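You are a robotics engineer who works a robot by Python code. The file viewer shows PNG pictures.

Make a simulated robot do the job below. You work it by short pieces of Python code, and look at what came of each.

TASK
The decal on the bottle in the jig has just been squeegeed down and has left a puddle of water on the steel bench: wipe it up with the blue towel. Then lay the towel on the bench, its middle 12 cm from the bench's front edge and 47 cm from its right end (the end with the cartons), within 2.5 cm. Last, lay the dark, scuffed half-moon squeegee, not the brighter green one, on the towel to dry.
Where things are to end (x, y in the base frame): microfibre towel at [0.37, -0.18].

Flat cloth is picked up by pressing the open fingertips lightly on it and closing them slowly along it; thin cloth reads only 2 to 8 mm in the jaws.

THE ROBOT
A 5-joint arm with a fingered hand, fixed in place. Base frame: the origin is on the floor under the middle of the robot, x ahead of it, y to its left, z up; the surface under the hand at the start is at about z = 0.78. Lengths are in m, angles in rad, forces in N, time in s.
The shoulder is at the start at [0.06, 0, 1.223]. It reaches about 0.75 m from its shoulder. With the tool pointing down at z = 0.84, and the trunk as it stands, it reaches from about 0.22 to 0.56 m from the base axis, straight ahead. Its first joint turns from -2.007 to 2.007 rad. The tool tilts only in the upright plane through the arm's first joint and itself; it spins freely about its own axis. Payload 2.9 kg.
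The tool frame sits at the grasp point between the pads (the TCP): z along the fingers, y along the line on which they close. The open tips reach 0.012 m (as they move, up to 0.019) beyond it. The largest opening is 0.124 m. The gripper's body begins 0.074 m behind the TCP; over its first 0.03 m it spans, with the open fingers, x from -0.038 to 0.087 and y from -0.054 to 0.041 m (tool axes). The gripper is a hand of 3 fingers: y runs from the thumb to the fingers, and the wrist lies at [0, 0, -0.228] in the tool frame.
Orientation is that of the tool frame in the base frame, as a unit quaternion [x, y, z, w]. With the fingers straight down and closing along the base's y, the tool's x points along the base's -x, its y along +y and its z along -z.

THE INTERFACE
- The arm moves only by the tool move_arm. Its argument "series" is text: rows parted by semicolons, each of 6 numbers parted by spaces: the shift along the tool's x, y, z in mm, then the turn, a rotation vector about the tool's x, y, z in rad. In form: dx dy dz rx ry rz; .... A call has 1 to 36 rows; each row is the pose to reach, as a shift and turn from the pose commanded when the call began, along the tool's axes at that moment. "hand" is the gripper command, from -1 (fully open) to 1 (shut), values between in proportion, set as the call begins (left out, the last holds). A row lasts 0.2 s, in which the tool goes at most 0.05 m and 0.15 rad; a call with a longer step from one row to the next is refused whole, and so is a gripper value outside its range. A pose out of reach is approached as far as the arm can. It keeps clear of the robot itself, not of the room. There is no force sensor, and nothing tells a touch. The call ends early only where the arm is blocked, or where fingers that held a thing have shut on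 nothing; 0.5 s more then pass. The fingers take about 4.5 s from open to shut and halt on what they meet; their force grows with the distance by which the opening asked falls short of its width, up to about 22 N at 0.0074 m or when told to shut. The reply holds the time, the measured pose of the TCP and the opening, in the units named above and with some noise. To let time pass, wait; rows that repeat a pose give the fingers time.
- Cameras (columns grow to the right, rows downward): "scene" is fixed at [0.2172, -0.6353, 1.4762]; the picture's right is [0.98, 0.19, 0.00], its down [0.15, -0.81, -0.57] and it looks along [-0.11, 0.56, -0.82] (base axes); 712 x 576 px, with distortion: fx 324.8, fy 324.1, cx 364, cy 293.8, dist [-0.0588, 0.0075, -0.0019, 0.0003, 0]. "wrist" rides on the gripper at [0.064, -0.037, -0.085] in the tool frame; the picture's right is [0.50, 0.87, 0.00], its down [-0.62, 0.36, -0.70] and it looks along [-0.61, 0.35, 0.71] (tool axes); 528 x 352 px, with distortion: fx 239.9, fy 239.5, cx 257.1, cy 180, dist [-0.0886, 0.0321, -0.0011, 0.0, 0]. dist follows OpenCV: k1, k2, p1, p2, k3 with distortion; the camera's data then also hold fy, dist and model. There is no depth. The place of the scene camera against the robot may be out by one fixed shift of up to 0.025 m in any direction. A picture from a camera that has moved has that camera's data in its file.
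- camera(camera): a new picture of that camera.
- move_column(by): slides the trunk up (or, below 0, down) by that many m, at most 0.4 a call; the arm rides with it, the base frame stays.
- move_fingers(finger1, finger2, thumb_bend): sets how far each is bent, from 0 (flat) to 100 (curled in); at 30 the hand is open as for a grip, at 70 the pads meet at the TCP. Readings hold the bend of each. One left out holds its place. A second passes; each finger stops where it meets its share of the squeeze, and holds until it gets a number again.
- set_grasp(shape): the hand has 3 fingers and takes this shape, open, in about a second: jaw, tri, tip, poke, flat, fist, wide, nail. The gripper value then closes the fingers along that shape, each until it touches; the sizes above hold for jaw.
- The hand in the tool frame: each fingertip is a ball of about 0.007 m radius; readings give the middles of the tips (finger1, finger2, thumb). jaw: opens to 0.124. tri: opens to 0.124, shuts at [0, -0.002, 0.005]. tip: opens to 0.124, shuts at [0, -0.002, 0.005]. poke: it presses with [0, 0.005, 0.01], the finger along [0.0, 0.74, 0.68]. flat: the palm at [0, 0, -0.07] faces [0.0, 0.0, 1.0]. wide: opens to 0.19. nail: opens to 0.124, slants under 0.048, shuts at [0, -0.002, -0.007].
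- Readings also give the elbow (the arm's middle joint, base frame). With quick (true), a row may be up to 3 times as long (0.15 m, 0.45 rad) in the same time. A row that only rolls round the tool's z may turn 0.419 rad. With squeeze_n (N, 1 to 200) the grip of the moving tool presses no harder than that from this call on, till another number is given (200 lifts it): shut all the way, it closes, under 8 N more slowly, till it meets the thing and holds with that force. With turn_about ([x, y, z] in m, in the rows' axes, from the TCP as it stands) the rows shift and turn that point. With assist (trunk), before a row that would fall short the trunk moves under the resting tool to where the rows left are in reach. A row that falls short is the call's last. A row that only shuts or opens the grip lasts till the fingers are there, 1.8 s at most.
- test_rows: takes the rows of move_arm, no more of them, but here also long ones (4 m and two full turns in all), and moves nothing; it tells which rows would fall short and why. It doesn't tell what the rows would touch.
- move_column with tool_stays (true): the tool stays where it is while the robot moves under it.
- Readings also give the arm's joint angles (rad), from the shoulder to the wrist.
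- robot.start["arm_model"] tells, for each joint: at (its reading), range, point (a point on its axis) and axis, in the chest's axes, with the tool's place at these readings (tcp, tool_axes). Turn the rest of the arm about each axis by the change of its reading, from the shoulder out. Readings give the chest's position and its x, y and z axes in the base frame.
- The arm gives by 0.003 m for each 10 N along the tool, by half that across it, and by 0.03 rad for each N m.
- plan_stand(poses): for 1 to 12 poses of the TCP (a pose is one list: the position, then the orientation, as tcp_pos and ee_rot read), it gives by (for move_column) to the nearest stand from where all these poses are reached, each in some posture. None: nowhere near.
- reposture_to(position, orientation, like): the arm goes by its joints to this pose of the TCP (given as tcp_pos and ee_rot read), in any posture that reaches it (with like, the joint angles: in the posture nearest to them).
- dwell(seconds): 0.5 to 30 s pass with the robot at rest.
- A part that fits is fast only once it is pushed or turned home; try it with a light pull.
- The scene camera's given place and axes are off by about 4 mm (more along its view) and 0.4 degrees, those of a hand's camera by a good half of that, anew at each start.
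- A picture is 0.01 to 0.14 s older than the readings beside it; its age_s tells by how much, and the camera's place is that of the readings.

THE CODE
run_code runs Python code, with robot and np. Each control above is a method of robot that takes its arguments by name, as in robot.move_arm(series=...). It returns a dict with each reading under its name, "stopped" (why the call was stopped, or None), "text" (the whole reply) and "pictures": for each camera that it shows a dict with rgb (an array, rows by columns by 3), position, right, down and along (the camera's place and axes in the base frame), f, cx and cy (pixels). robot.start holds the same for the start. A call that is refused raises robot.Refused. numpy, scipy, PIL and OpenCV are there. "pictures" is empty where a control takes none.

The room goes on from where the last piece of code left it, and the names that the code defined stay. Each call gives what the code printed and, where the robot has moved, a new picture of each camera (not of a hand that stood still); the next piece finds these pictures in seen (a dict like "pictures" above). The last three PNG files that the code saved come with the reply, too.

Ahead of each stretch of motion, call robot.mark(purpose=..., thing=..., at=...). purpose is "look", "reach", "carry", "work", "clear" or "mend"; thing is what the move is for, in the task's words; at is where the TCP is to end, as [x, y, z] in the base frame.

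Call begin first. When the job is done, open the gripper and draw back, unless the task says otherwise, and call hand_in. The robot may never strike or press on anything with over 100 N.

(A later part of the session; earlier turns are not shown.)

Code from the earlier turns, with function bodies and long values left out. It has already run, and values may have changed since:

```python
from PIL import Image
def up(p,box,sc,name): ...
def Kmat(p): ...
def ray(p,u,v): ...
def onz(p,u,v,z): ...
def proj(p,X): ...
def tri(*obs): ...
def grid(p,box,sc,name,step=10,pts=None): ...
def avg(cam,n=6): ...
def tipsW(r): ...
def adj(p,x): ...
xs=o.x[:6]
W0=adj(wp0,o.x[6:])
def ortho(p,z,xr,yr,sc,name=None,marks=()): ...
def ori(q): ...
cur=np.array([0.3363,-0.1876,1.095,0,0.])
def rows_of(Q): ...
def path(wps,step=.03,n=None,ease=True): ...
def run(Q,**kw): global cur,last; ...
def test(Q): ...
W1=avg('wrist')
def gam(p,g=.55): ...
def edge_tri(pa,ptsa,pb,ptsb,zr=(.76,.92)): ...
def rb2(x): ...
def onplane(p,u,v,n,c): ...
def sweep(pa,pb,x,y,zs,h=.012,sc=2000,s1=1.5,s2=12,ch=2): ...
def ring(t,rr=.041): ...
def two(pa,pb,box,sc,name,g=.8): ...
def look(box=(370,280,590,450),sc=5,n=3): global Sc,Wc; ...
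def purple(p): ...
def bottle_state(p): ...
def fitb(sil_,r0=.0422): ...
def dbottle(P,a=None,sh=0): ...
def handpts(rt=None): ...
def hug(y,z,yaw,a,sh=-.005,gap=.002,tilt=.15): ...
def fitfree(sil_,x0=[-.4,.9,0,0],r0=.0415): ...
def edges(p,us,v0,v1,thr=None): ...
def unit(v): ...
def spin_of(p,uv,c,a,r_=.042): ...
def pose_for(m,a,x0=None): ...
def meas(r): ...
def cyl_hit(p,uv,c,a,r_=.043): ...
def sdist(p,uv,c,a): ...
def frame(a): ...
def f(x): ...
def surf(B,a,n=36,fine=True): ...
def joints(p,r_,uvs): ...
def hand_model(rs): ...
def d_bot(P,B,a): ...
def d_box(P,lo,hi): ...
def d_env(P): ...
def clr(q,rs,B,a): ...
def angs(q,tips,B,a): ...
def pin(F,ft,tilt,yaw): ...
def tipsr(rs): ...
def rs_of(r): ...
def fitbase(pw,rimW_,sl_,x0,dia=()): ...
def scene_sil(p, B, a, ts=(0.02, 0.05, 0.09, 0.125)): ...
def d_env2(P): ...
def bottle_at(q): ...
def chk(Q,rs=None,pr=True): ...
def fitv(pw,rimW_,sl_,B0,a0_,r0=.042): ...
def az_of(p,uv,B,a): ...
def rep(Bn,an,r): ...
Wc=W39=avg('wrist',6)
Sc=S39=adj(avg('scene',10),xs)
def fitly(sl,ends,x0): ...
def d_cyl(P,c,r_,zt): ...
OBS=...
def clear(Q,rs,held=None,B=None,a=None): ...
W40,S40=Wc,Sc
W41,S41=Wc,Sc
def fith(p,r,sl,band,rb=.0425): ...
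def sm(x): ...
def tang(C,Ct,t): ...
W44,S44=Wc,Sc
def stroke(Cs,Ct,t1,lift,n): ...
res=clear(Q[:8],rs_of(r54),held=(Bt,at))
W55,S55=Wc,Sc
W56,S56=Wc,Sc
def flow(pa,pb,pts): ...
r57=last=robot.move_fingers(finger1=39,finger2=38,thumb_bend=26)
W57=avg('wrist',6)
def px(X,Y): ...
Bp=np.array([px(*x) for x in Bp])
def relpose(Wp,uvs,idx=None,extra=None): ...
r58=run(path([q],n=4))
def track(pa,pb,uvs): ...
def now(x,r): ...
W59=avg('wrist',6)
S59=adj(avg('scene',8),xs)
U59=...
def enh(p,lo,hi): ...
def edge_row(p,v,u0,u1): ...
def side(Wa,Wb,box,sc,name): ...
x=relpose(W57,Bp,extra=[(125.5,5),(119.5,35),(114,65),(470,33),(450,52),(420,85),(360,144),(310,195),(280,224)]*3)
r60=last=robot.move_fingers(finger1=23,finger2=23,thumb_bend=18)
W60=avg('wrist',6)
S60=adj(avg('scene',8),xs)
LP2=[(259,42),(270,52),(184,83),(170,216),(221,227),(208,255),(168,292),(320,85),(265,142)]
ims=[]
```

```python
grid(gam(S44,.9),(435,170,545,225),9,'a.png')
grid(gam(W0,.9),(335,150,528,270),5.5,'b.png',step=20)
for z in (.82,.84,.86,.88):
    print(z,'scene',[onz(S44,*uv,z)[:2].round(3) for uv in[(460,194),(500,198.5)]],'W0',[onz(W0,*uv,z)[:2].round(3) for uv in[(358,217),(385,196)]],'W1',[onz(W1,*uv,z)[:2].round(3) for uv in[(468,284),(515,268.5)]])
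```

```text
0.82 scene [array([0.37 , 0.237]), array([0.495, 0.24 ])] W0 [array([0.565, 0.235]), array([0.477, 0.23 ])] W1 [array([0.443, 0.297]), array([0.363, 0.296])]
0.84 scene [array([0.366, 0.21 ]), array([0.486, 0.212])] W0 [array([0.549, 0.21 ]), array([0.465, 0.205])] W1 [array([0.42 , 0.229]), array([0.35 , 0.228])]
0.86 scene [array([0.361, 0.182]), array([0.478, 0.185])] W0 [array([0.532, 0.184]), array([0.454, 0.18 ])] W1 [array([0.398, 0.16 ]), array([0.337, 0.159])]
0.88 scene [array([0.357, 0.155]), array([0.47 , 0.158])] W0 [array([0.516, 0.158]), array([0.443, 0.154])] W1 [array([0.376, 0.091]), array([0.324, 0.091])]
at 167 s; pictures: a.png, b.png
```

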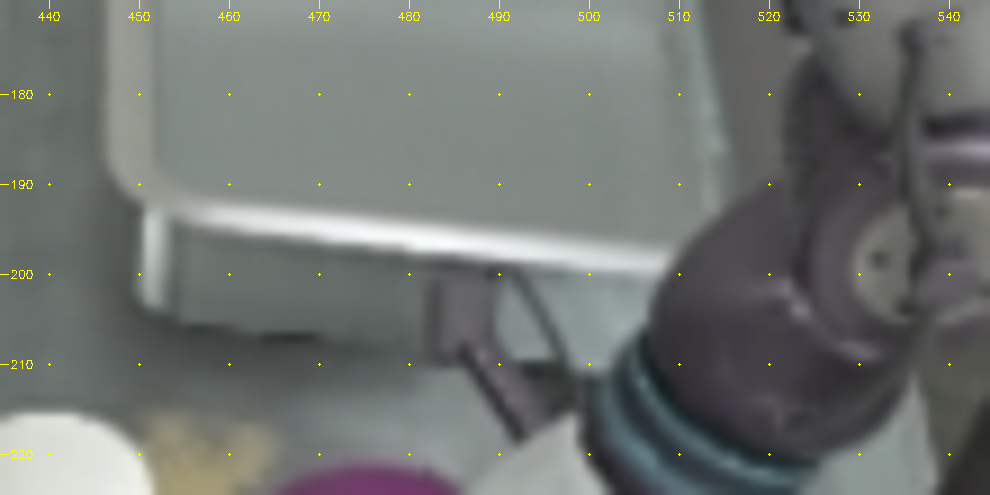

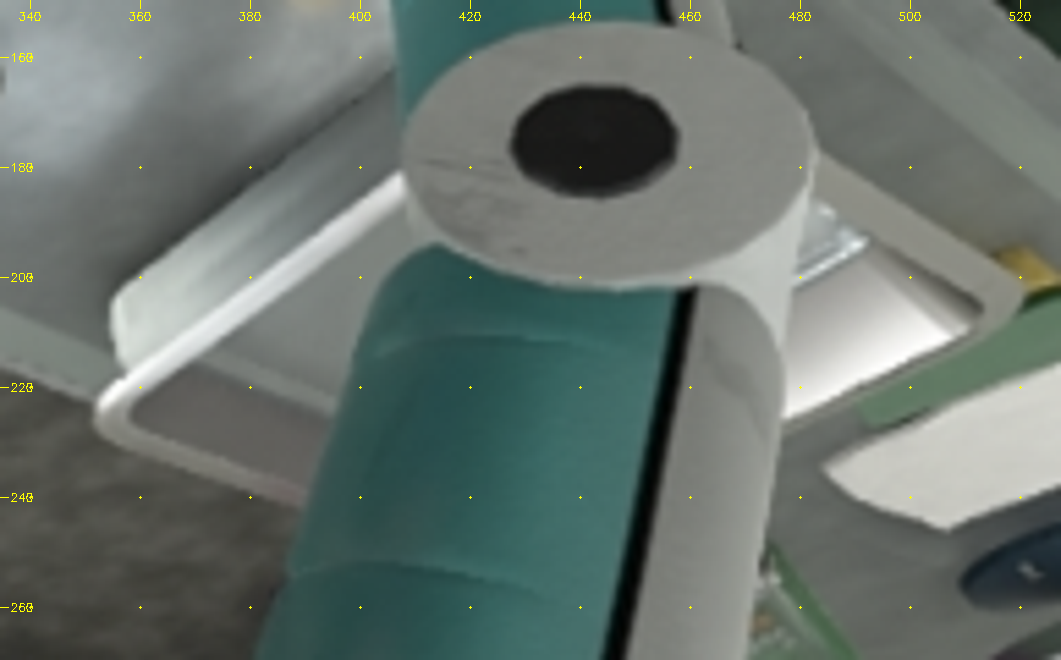

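```python
B60,a60=np.array([.29,-.3996,.8862]),unit([.9575,.066,.2806])
up=ori(cur).apply([0,0,-1.])
w1=cur+np.r_[up*.045,0,0]; w2=cur+np.r_[up*.075+[.003,.018,0],-.08,-.03]
Q=path([w1,w2],n=6)
for q in Q: print(q,clr(q,rs_of(r60),B60,a60))
assert min(min(v[0] for v in clr(q,rs_of(r60),B60,a60).values()) for q in Q)>=6
robot.mark(purpose='clear',thing='bottle',at=list(w2[:3]))
run(Q)
HV=np.array([.455,.123,.855,0,-1.92])
robot.mark(purpose='reach',thing='dark half-moon squeegee',at=[.455,.123,.791])
r61=last=robot.set_grasp(shape='nail'); print(r61['fingertips'],r61['opening'],r61['bend'])
S61=adj(avg('scene',8),xs); two(S60,S61,(400,335,580,410),6.5,'c.png')
```

```text
[ 0.3719 -0.3709  0.9149  0.3974  0.0054] {'body': (38, 100), 'cam': (47, 113), 'f1': (9, 11), 'f2': (8, 43), 'th': (11, 66)}
[ 0.3679 -0.3669  0.9289  0.3974  0.0054] {'body': (53, 114), 'cam': (62, 128), 'f1': (13, 25), 'f2': (11, 57), 'th': (16, 79)}
[ 0.3642 -0.3603  0.944   0.3974  0.0054] {'body': (70, 129), 'cam': (78, 143), 'f1': (23, 40), 'f2': (21, 73), 'th': (24, 94)}
[ 0.3616 -0.3513  0.9576  0.3828 -0.0001] {'body': (85, 141), 'cam': (94, 157), 'f1': (37, 55), 'f2': (33, 78), 'th': (30, 106)}
[ 0.3599 -0.3405  0.9679  0.3467 -0.0136] {'body': (97, 145), 'cam': (106, 168), 'f1': (54, 69), 'f2': (47, 81), 'th': (34, 114)}
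[ 0.3592 -0.3322  0.9742  0.3174 -0.0246] {'body': (105, 148), 'cam': (115, 175), 'f1': (66, 80), 'f2': (56, 83), 'th': (37, 118)}
stopped None t 169.5 cmd [ 0.3592 -0.3322  0.9742  0.3174 -0.0246] tcp [0.3588, -0.3296, 0.9759] err [-0.0004  0.0026  0.0017] rot err [0.0026 0.0023 0.0003] open 0.1195 bend [24.0, 23.0, 14.0] 
 tips [[0.065, 0.0379, 0.0017], [-0.0655, 0.0374, 0.0024], [0.0003, -0.0804, -0.0024]] j [0.836, 0.887, 0.0, 1.815, 0.0, 0.124, -2.382]
[[0.0592, 0.0355, 0.0048], [-0.0603, 0.0338, 0.0046], [0.0001, -0.0687, 0.0044]] 0.124 [29.0, 30.0, 23.0]
at 170 s; pictures: scene, wrist, c.png
```

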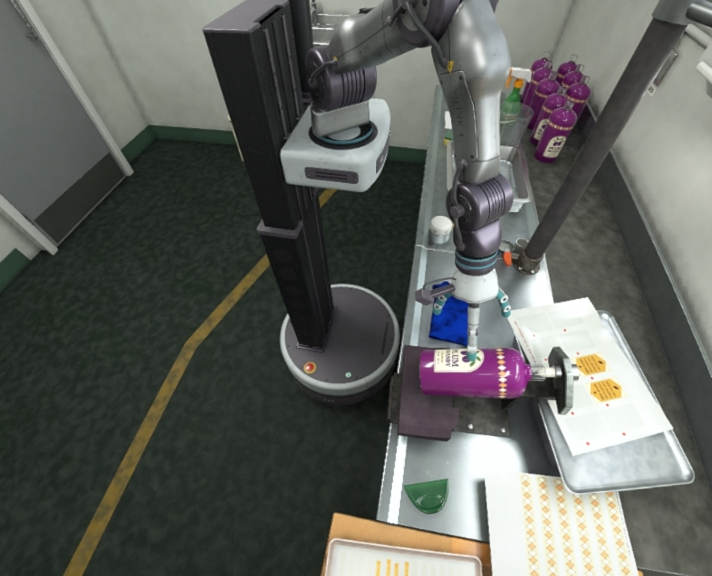

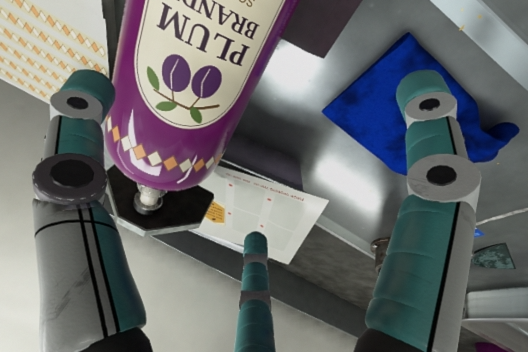

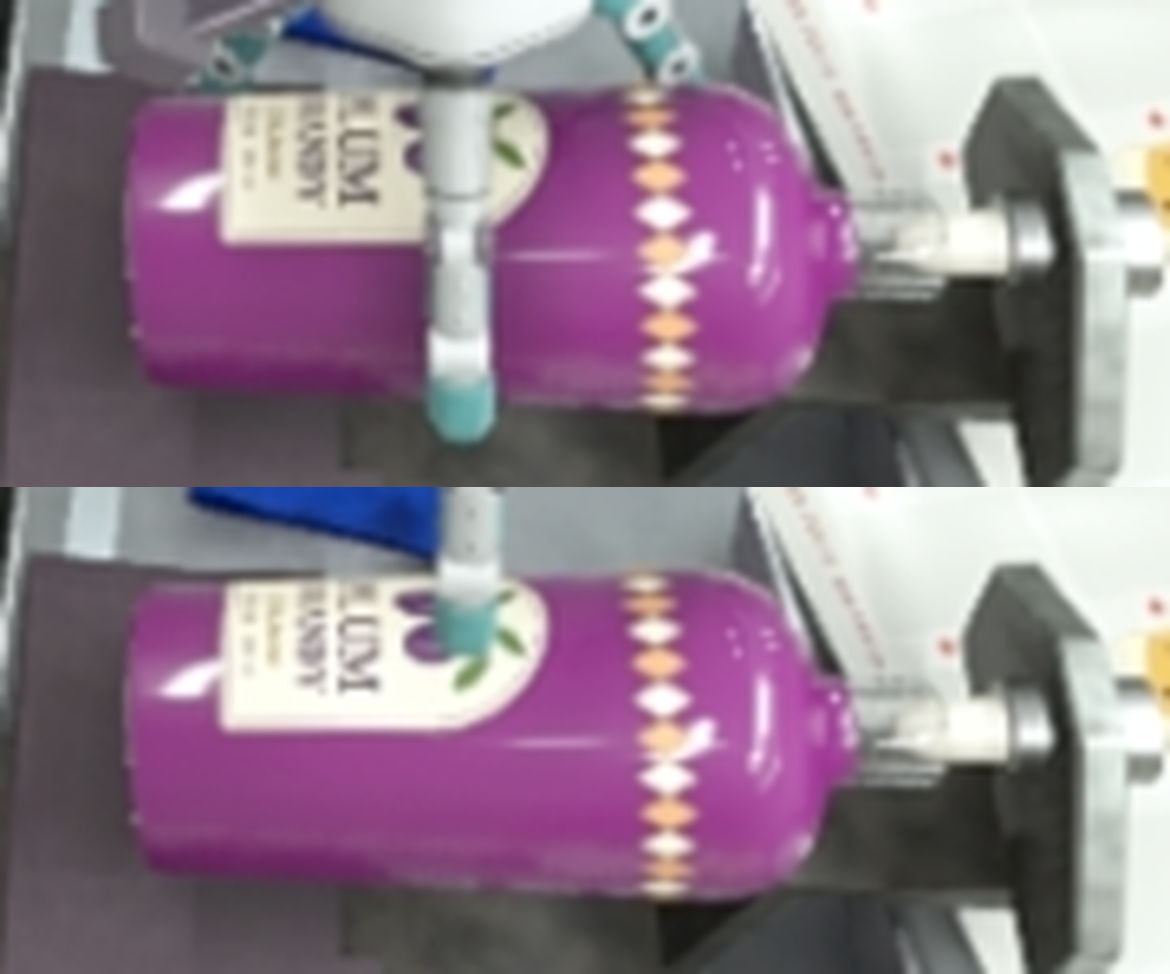

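```python
OBS['tub']=lambda P:d_box(P,[.32,.192,.78],[.59,.6,.851])
HV=np.array([.455,.122,.832,0,-1.92])
Q=path([[.40,-.10,.945,.1,-.95],[.448,.09,.875,0,-1.8],HV],n=22); print(np.abs(np.diff(Q,axis=0)).max(0))
res=clear(Q,[.069]*3,B=B60,a=a60); assert min(res.values())>.02
clear([[.455,.122,.791,0,-1.92]],[.041]*3)
test(Q)
robot.mark(purpose='reach',thing='dark half-moon squeegee',at=[.455,.122,.791])
r62=run(Q,hand=-.1)
look(box=(400,170,560,300),sc=6,n=5); W62,S62=Wc,Sc
ortho(gam(W62,.8),.781,(.39,.53),(.05,.20),6000,'c.png',marks=tipsW(r62));
```

```text
[0.0066 0.0268 0.0171 0.0233 0.1183]
{('f1', 'tub'): np.float64(18.2)}
Traceback (most recent call last):
  File "code130", line 4, in <module>
    res=clear(Q,[.069]*3,B=B60,a=a60); assert min(res.values())>.02
                                              ^^^^^^^^^^^^^^^^^^^^^
AssertionError
at 170 s; pictures: none, as the robot has not moved
```

```python
res=clear(np.r_[Q[12:],[[.455,.122,.791,0,-1.92]]],[.041]*3)
test(Q)
robot.mark(purpose='reach',thing='dark half-moon squeegee',at=[.455,.122,.791])
r62=run(Q,hand=-.1)
look(box=(400,170,560,300),sc=6,n=5); W62,S62=Wc,Sc
ortho(gam(W62,.8),.781,(.39,.53),(.05,.20),6000,'c.png',marks=tipsW(r62));
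```

```text
{('cam', 'tub'): np.float64(14.0), ('f1', 'bench'): np.float64(-0.5), ('f1', 'sq'): np.float64(-6.4), ('f2', 'lid'): np.float64(17.5), ('f2', 'bench'): np.float64(-0.5), ('f2', 'sq'): np.float64(-1.0), ('th', 'bench'): np.float64(-0.5), ('th', 'sq'): np.float64(6.1)}
every row is in reach
fingertips at the last pose, as now bent (base frame): [[0.508, 0.167, 0.828], [0.466, 0.055, 0.828], [0.39, 0.146, 0.828]]
stopped None t 175.6 cmd [ 0.455  0.122  0.832  0.    -1.92 ] tcp [0.4565, 0.1235, 0.8317] err [ 0.0015  0.0015 -0.0003] rot err [-0.0016 -0.0011  0.001 ] open 0.0681 bend [49.0, 49.0, 44.0] 
 tips [[0.0347, 0.0196, 0.0036], [-0.0349, 0.0204, 0.0032], [0.0006, -0.042, 0.0033]] j [-0.298, 1.347, 0.0, 1.388, 0.0, 0.407, 0.646]
at 176 s; pictures: scene, wrist, a.png, b.png, c.png
```

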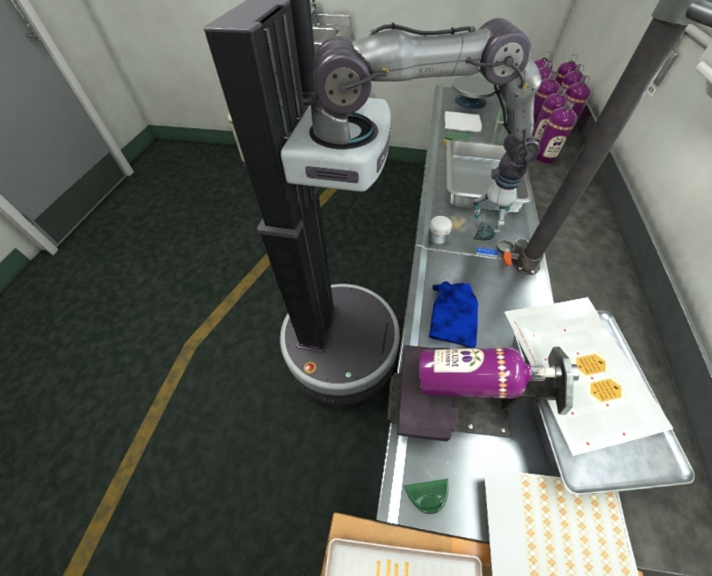

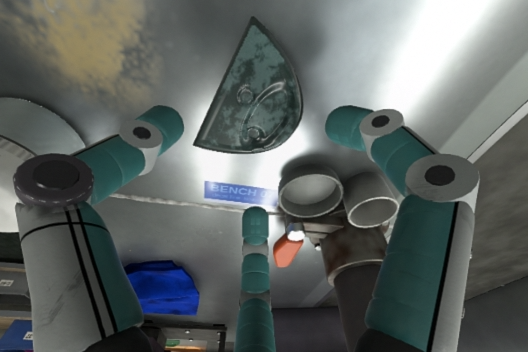

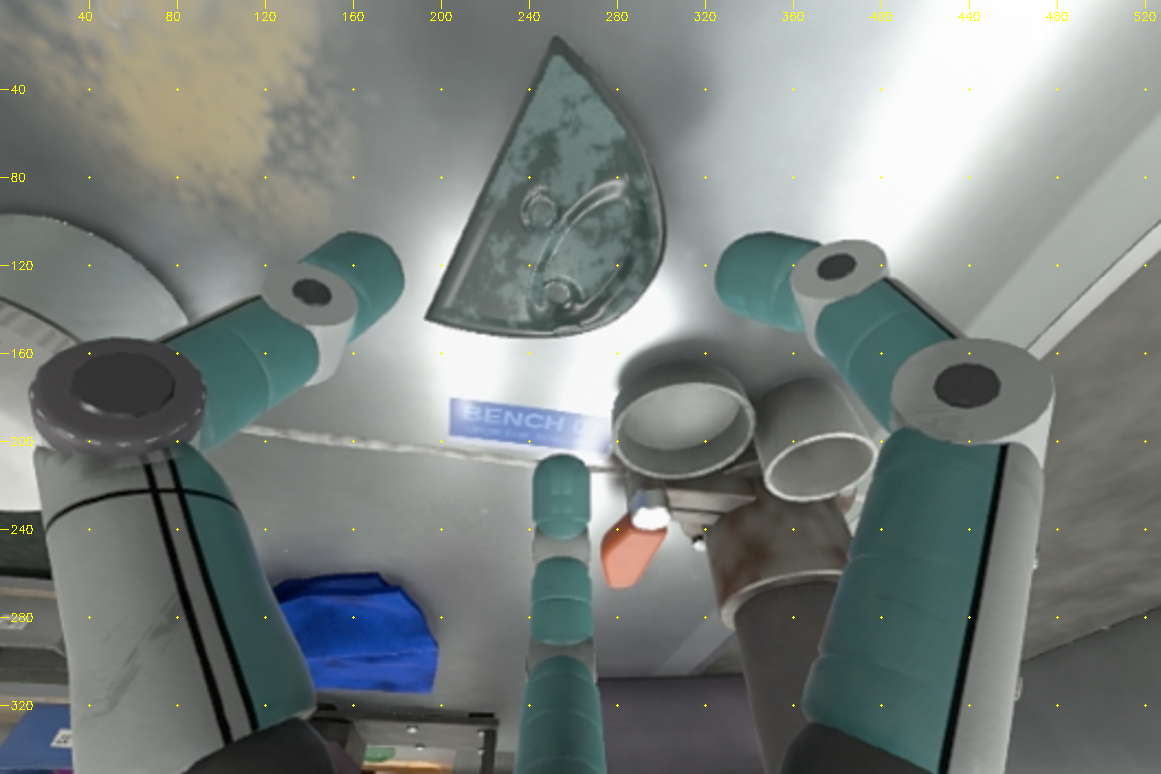

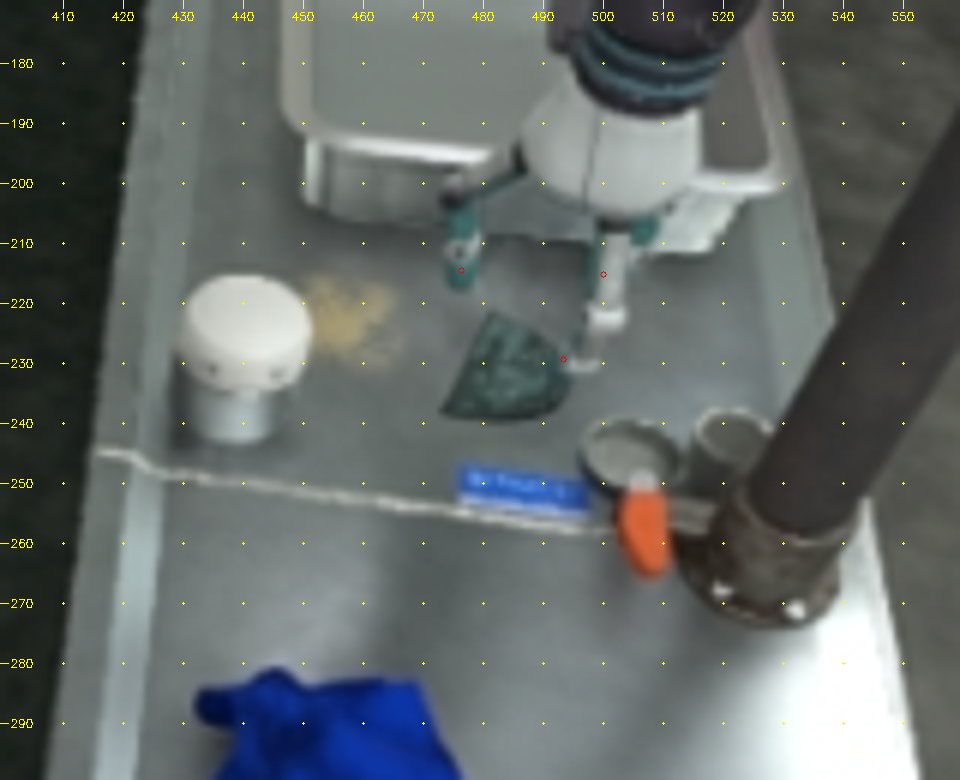

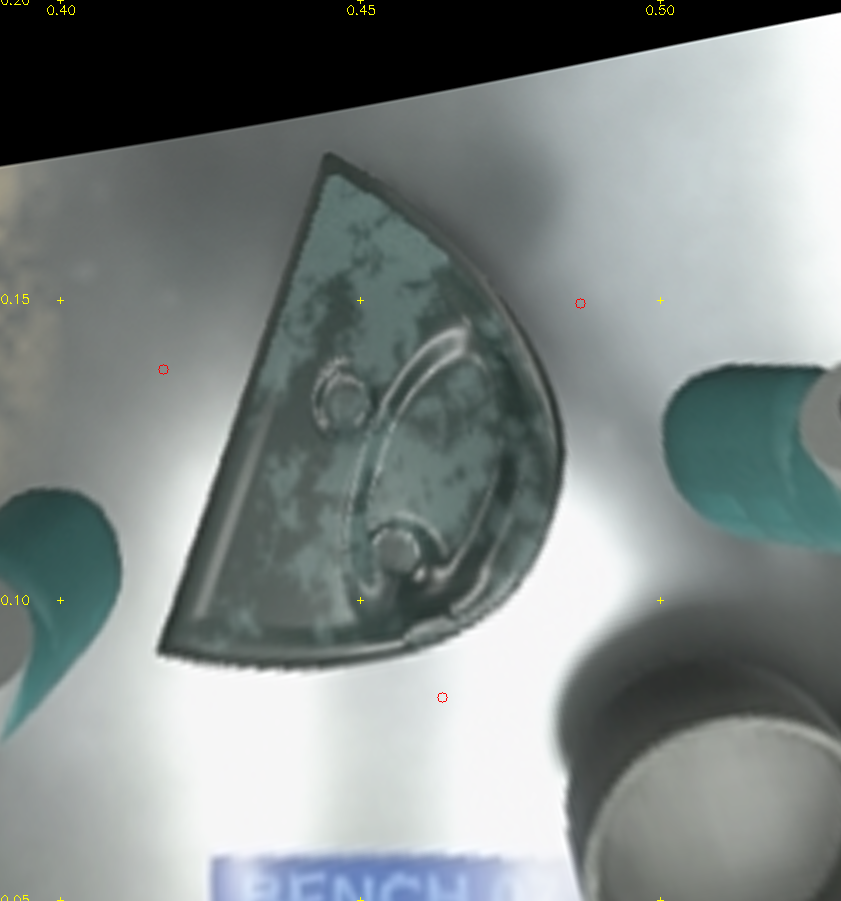

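```python
print(tri((W62,193,144),(W55,516,307.7),(S62,472.7,238.3)),tri((W62,252,16),(W55,524.3,331.2),(S62,481.5,221.3)))
GS=np.array([.4558,.1225,.7885,0,-1.90])
robot.mark(purpose='reach',thing='dark half-moon squeegee',at=list(GS[:3]))
r63=run(path([GS+[0,0,.008,0,0],GS],n=7))
look(box=(440,190,540,270),sc=10,n=4); W63,S63=Wc,Sc
```

```text
(array([0.4175, 0.0907, 0.7812]), [0.0015552685722516335, 0.0024989709137328993, 0.002874695923751148]) (array([0.4457, 0.1729, 0.7812]), [0.0020569643381017797, 0.003088475585338853, 0.003929437347655529])
stopped None t 177.2 cmd [ 0.4558  0.1225  0.7885  0.     -1.9   ] tcp [0.4567, 0.1237, 0.7911] err [0.0009 0.0012 0.0026] rot err [-0.004   0.0021 -0.0018] open 0.0678 bend [49.0, 49.0, 44.0] 
 tips [[0.0347, 0.0196, 0.0036], [-0.0349, 0.0204, 0.0032], [0.0006, -0.042, 0.0033]] j [-0.3, 1.487, 0.0, 1.255, 0.0, 0.401, 0.63]
at 177 s; pictures: scene, wrist, a.png, b.png
```

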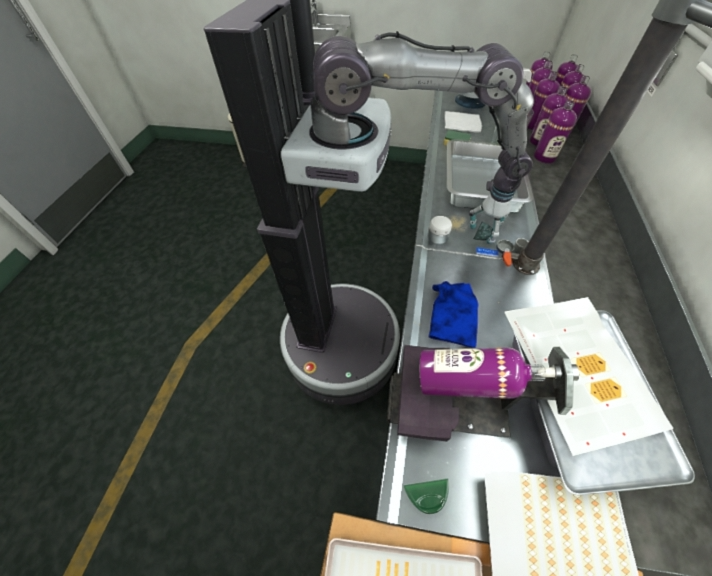

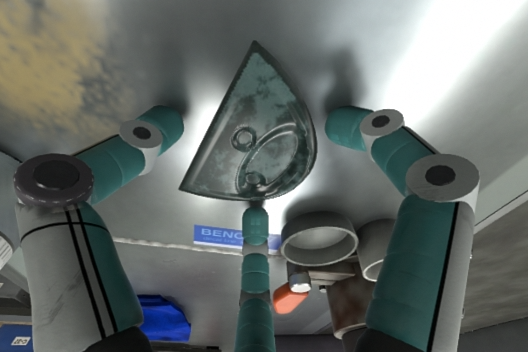

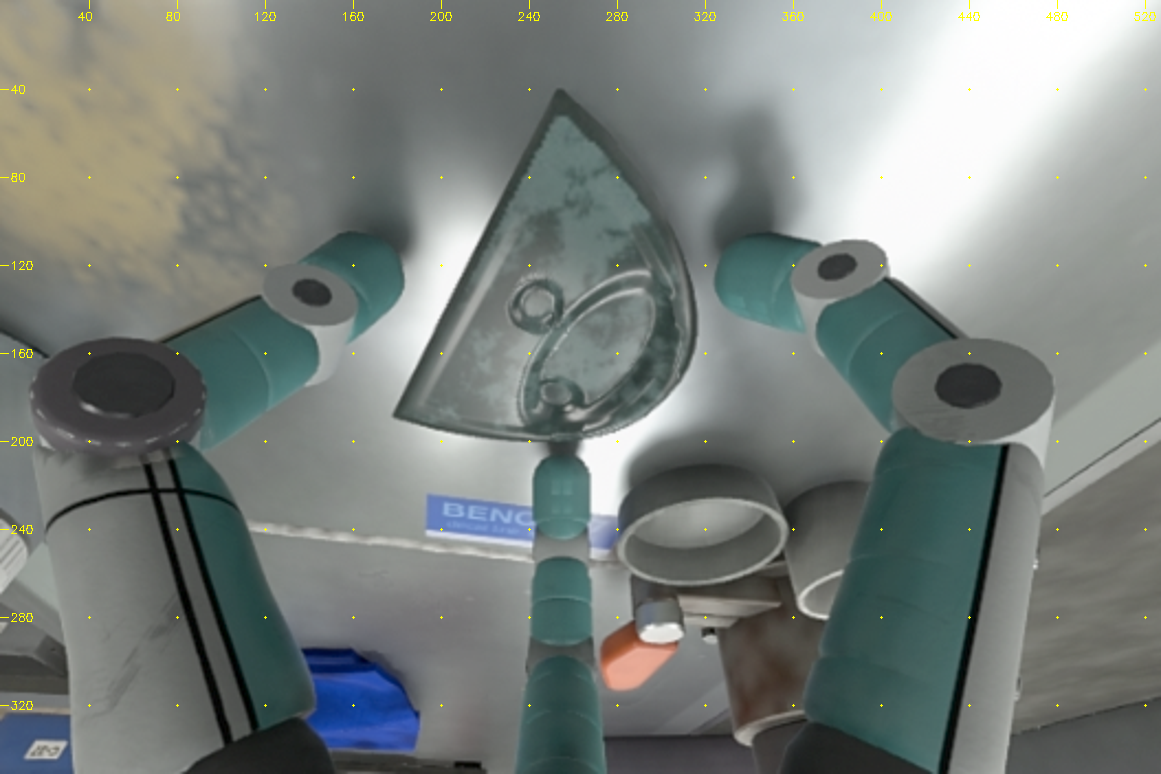

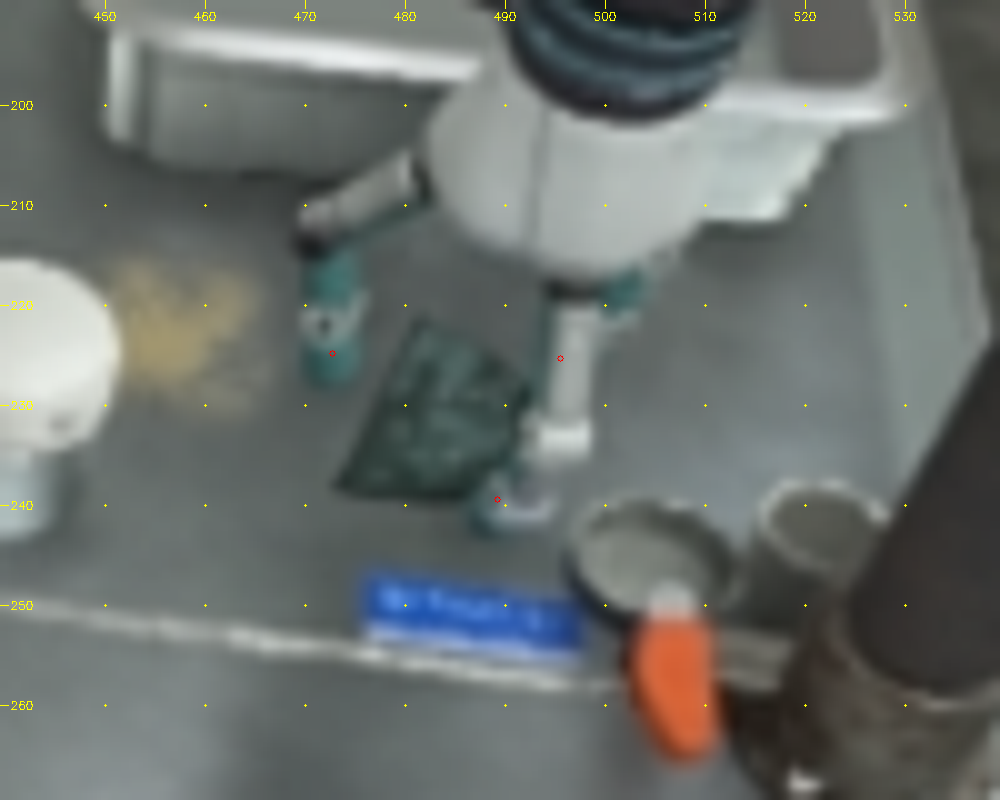

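```python
print(W62['position'][2]-.085,W63['position'][2]-.085)
robot.mark(purpose='reach',thing='dark half-moon squeegee',at=list(cur[:3]))
r64=run(np.array([cur]),hand=1,squeeze_n=5)
look(box=(440,190,540,270),sc=10,n=4); W64,S64=Wc,Sc
grid(gam(W64,.8),(120,20,400,260),4,'a.png',step=20,pts=tipsW(r64))
```

```text
0.8314 0.7897000000000001
stopped None t 180.3 cmd [ 0.4558  0.1225  0.7885  0.     -1.9   ] tcp [0.4551, 0.1234, 0.7891] err [-0.0007  0.0009  0.0006] rot err [-0.0023  0.0033 -0.0018] open 0.0003 bend [74.0, 74.0, 64.0] 
 tips [[0.0044, 0.0025, -0.0049], [-0.006, 0.0032, -0.0047], [-0.0001, -0.0069, -0.0063]] j [-0.3, 1.489, 0.0, 1.255, 0.0, 0.401, 0.63]
at 180 s; pictures: scene, wrist, b.png, a.png
```

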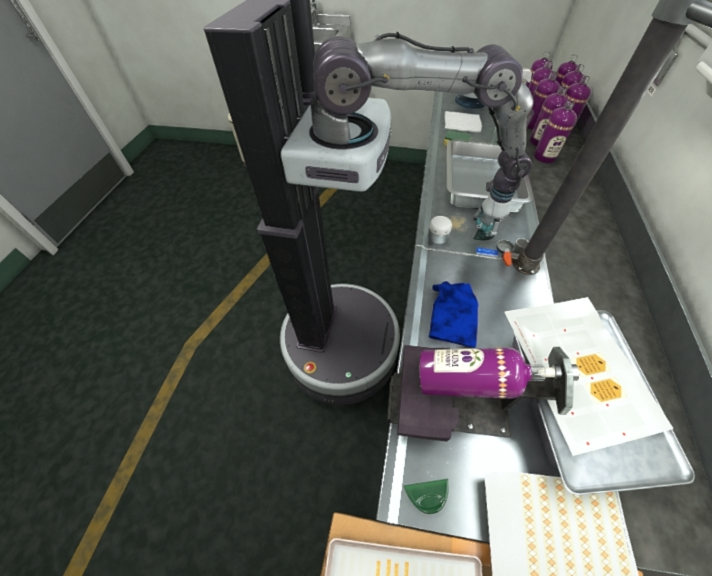

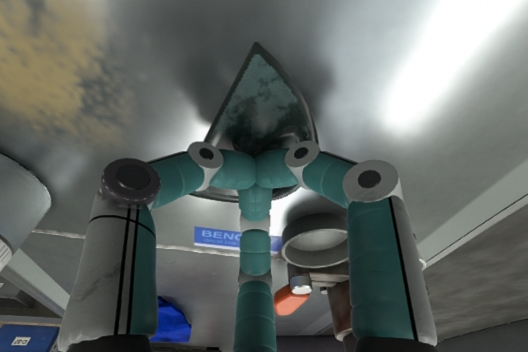

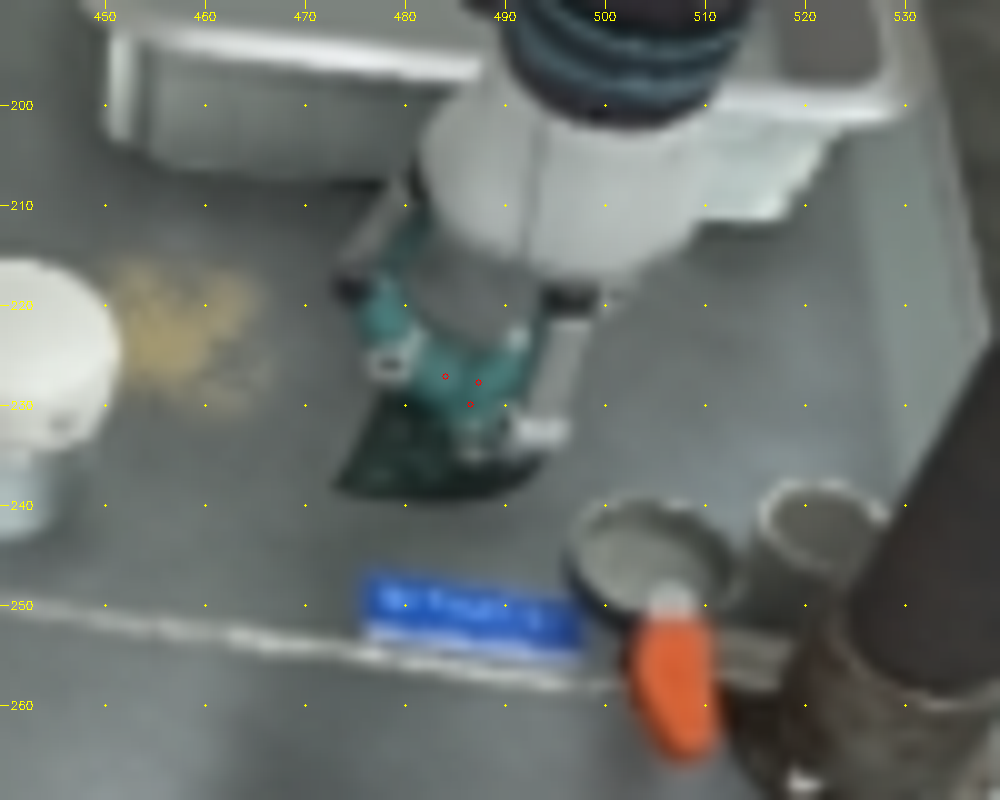

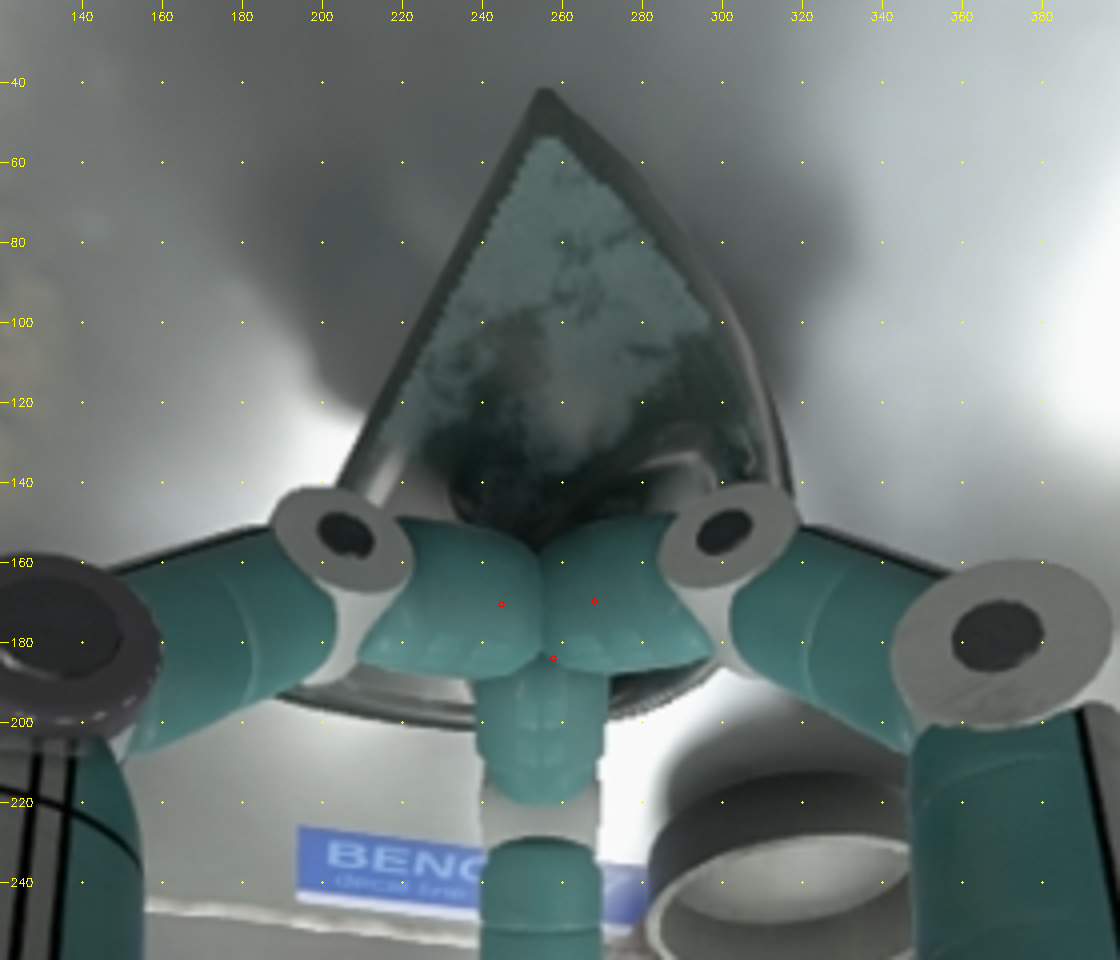

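```python
robot.mark(purpose='mend',thing='dark half-moon squeegee',at=list(cur[:3]))
r65=run(np.array([cur]),hand=1-2*.060/.124)
if r65['opening']<.057: r65=run(np.array([cur]*3))
look(box=(440,190,540,270),sc=10,n=4); W65,S65=Wc,Sc
grid(gam(W65,.8),(120,20,400,260),4,'a.png',step=20,pts=tipsW(r65))
ortho(gam(W65,.8),.782,(.39,.53),(.05,.20),6000,'c.png',marks=tipsW(r65));
```

```text
stopped None t 181.8 cmd [ 0.4558  0.1225  0.7885  0.     -1.9   ] tcp [0.4549, 0.1233, 0.7888] err [-0.0009  0.0008  0.0003] rot err [-0.0023  0.0033 -0.0018] open 0.0603 bend [52.0, 51.0, 40.0] 
 tips [[0.0319, 0.0192, -0.0013], [-0.0326, 0.0198, -0.0014], [-0.0001, -0.0364, -0.0032]] j [-0.3, 1.491, 0.0, 1.255, 0.0, 0.4, 0.63]
at 182 s; pictures: scene, wrist, b.png, a.png, c.png
```

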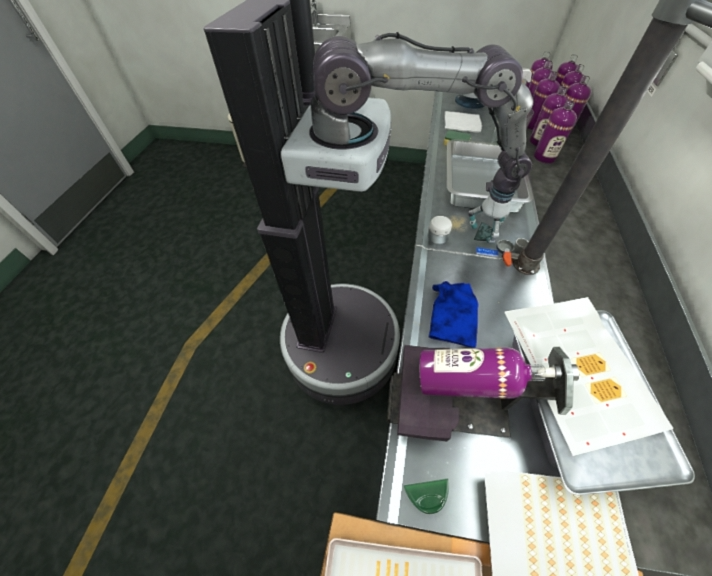

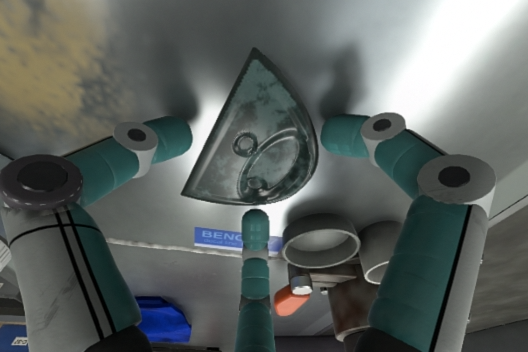

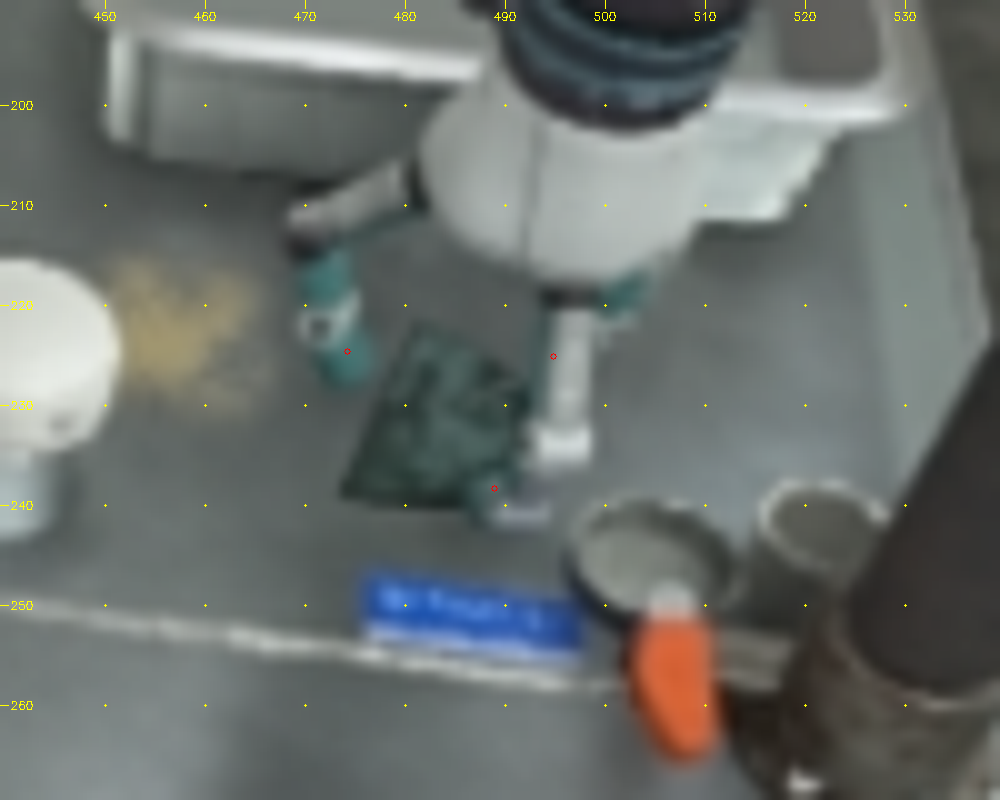

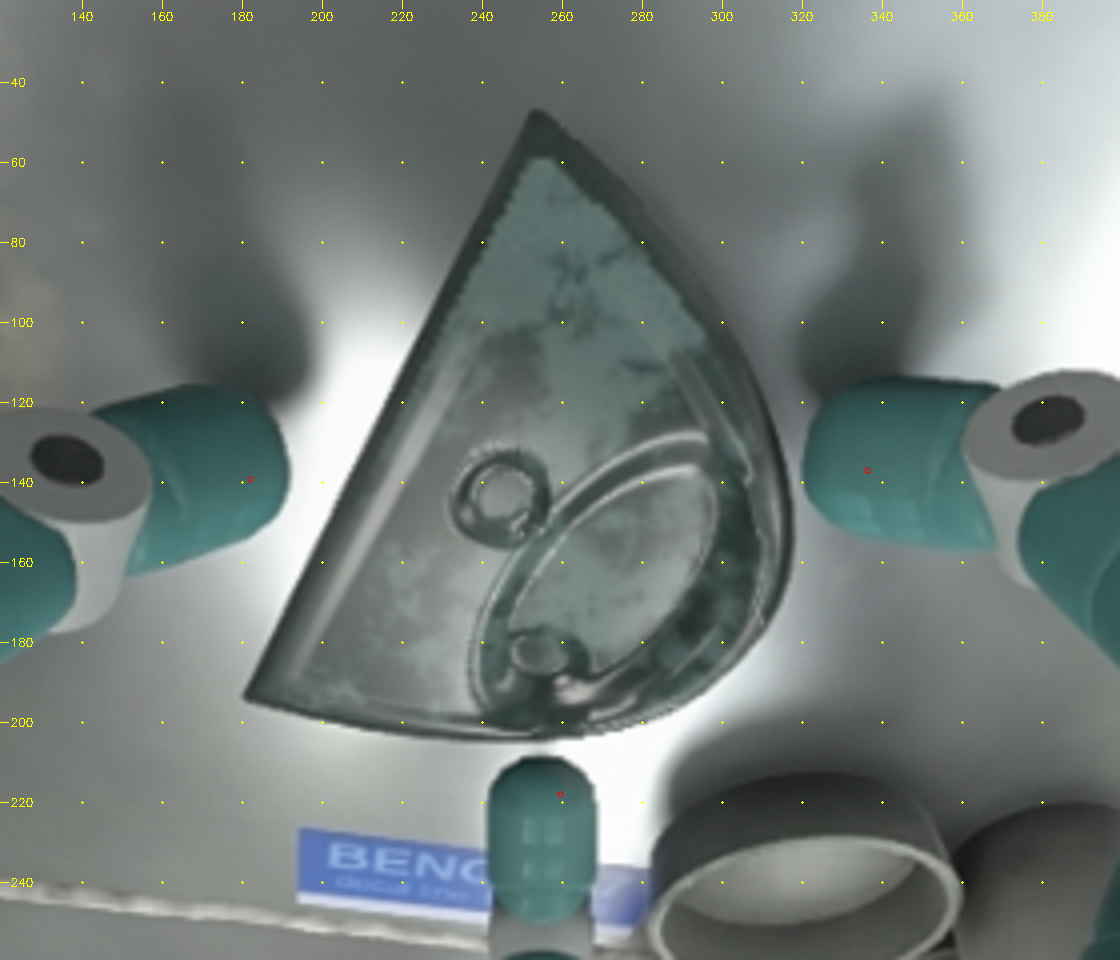

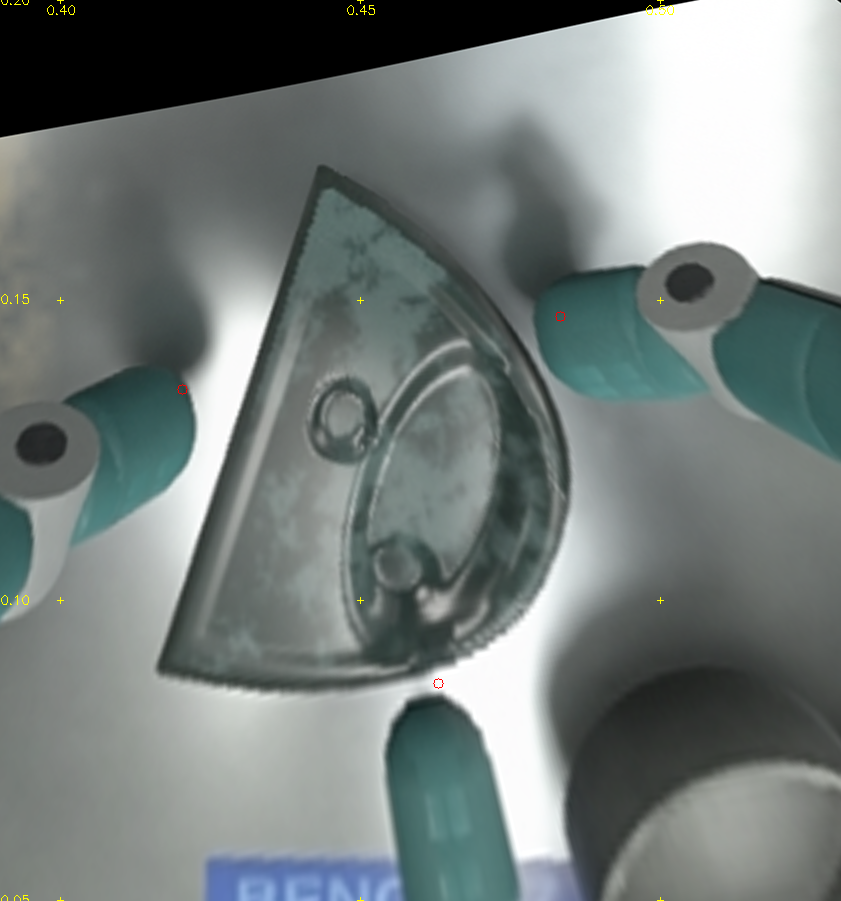

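```python
T=tipsW(r65); V=np.array([onz(W65,*uv,z) for uv,z in zip([(339,135),(255,223),(174,137)],T[:,2])]); print(T,V)
arc1=np.array([onz(W65,*uv,.782) for uv in[(290,88),(300,104),(308,120),(314,136),(317,152)]]); arc2=np.array([onz(W65,*uv,.7845) for uv in[(225,202.5),(240,204),(255,204),(270,202),(285,197)]]); st=np.array([onz(W65,*uv,.7805) for uv in[(252,47),(180,193)]])
def dl(P,L):
    X=np.concatenate([np.linspace(L[i],L[i+1],60) for i in range(len(L)-1)]); return np.linalg.norm(X[:,:2]-P[:2],axis=1).min()
g=[dl(V[0],arc1),dl(V[1],arc2),dl(V[2],st)]; print(g,[dl(T[0],arc1),dl(T[1],arc2),dl(T[2],st)])
assert min(g)>.0068
q=cur+np.array([.001,-.0008,-.0058,0,0])
robot.mark(purpose='mend',thing='dark half-moon squeegee',at=list(q[:3]))
r66=run(path([q],n=3))
look(box=(440,190,540,270),sc=10,n=4); W66,S66=Wc,Sc
print(W66['position'][2]-.085)
grid(gam(W66,.8),(120,20,400,260),4,'a.png',step=20,pts=tipsW(r66))
```

```text
[[0.4834 0.1472 0.79  ]
 [0.463  0.086  0.7903]
 [0.4205 0.135  0.7921]] [[0.4841 0.1485 0.79  ]
 [0.4614 0.0807 0.7903]
 [0.4172 0.1356 0.7921]]
[np.float64(0.009988661985457703), np.float64(0.010727996990040957), np.float64(0.013247817756122235)] [np.float64(0.008711090757587178), np.float64(0.006278463801489922), np.float64(0.009940879873219536)]
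stopped None t 182.6 cmd [ 0.4568  0.1217  0.7827  0.     -1.9   ] tcp [0.4563, 0.1232, 0.7854] err [-0.0005  0.0015  0.0027] rot err [-0.003   0.0077 -0.0018] open 0.0596 bend [52.0, 52.0, 40.0] 
 tips [[0.0324, 0.0187, -0.002], [-0.0323, 0.0185, -0.0015], [0.0002, -0.0374, -0.0012]] j [-0.298, 1.508, 0.0, 1.223, 0.0, 0.417, 0.627]
0.7837000000000001
at 183 s; pictures: scene, wrist, b.png, a.png
```

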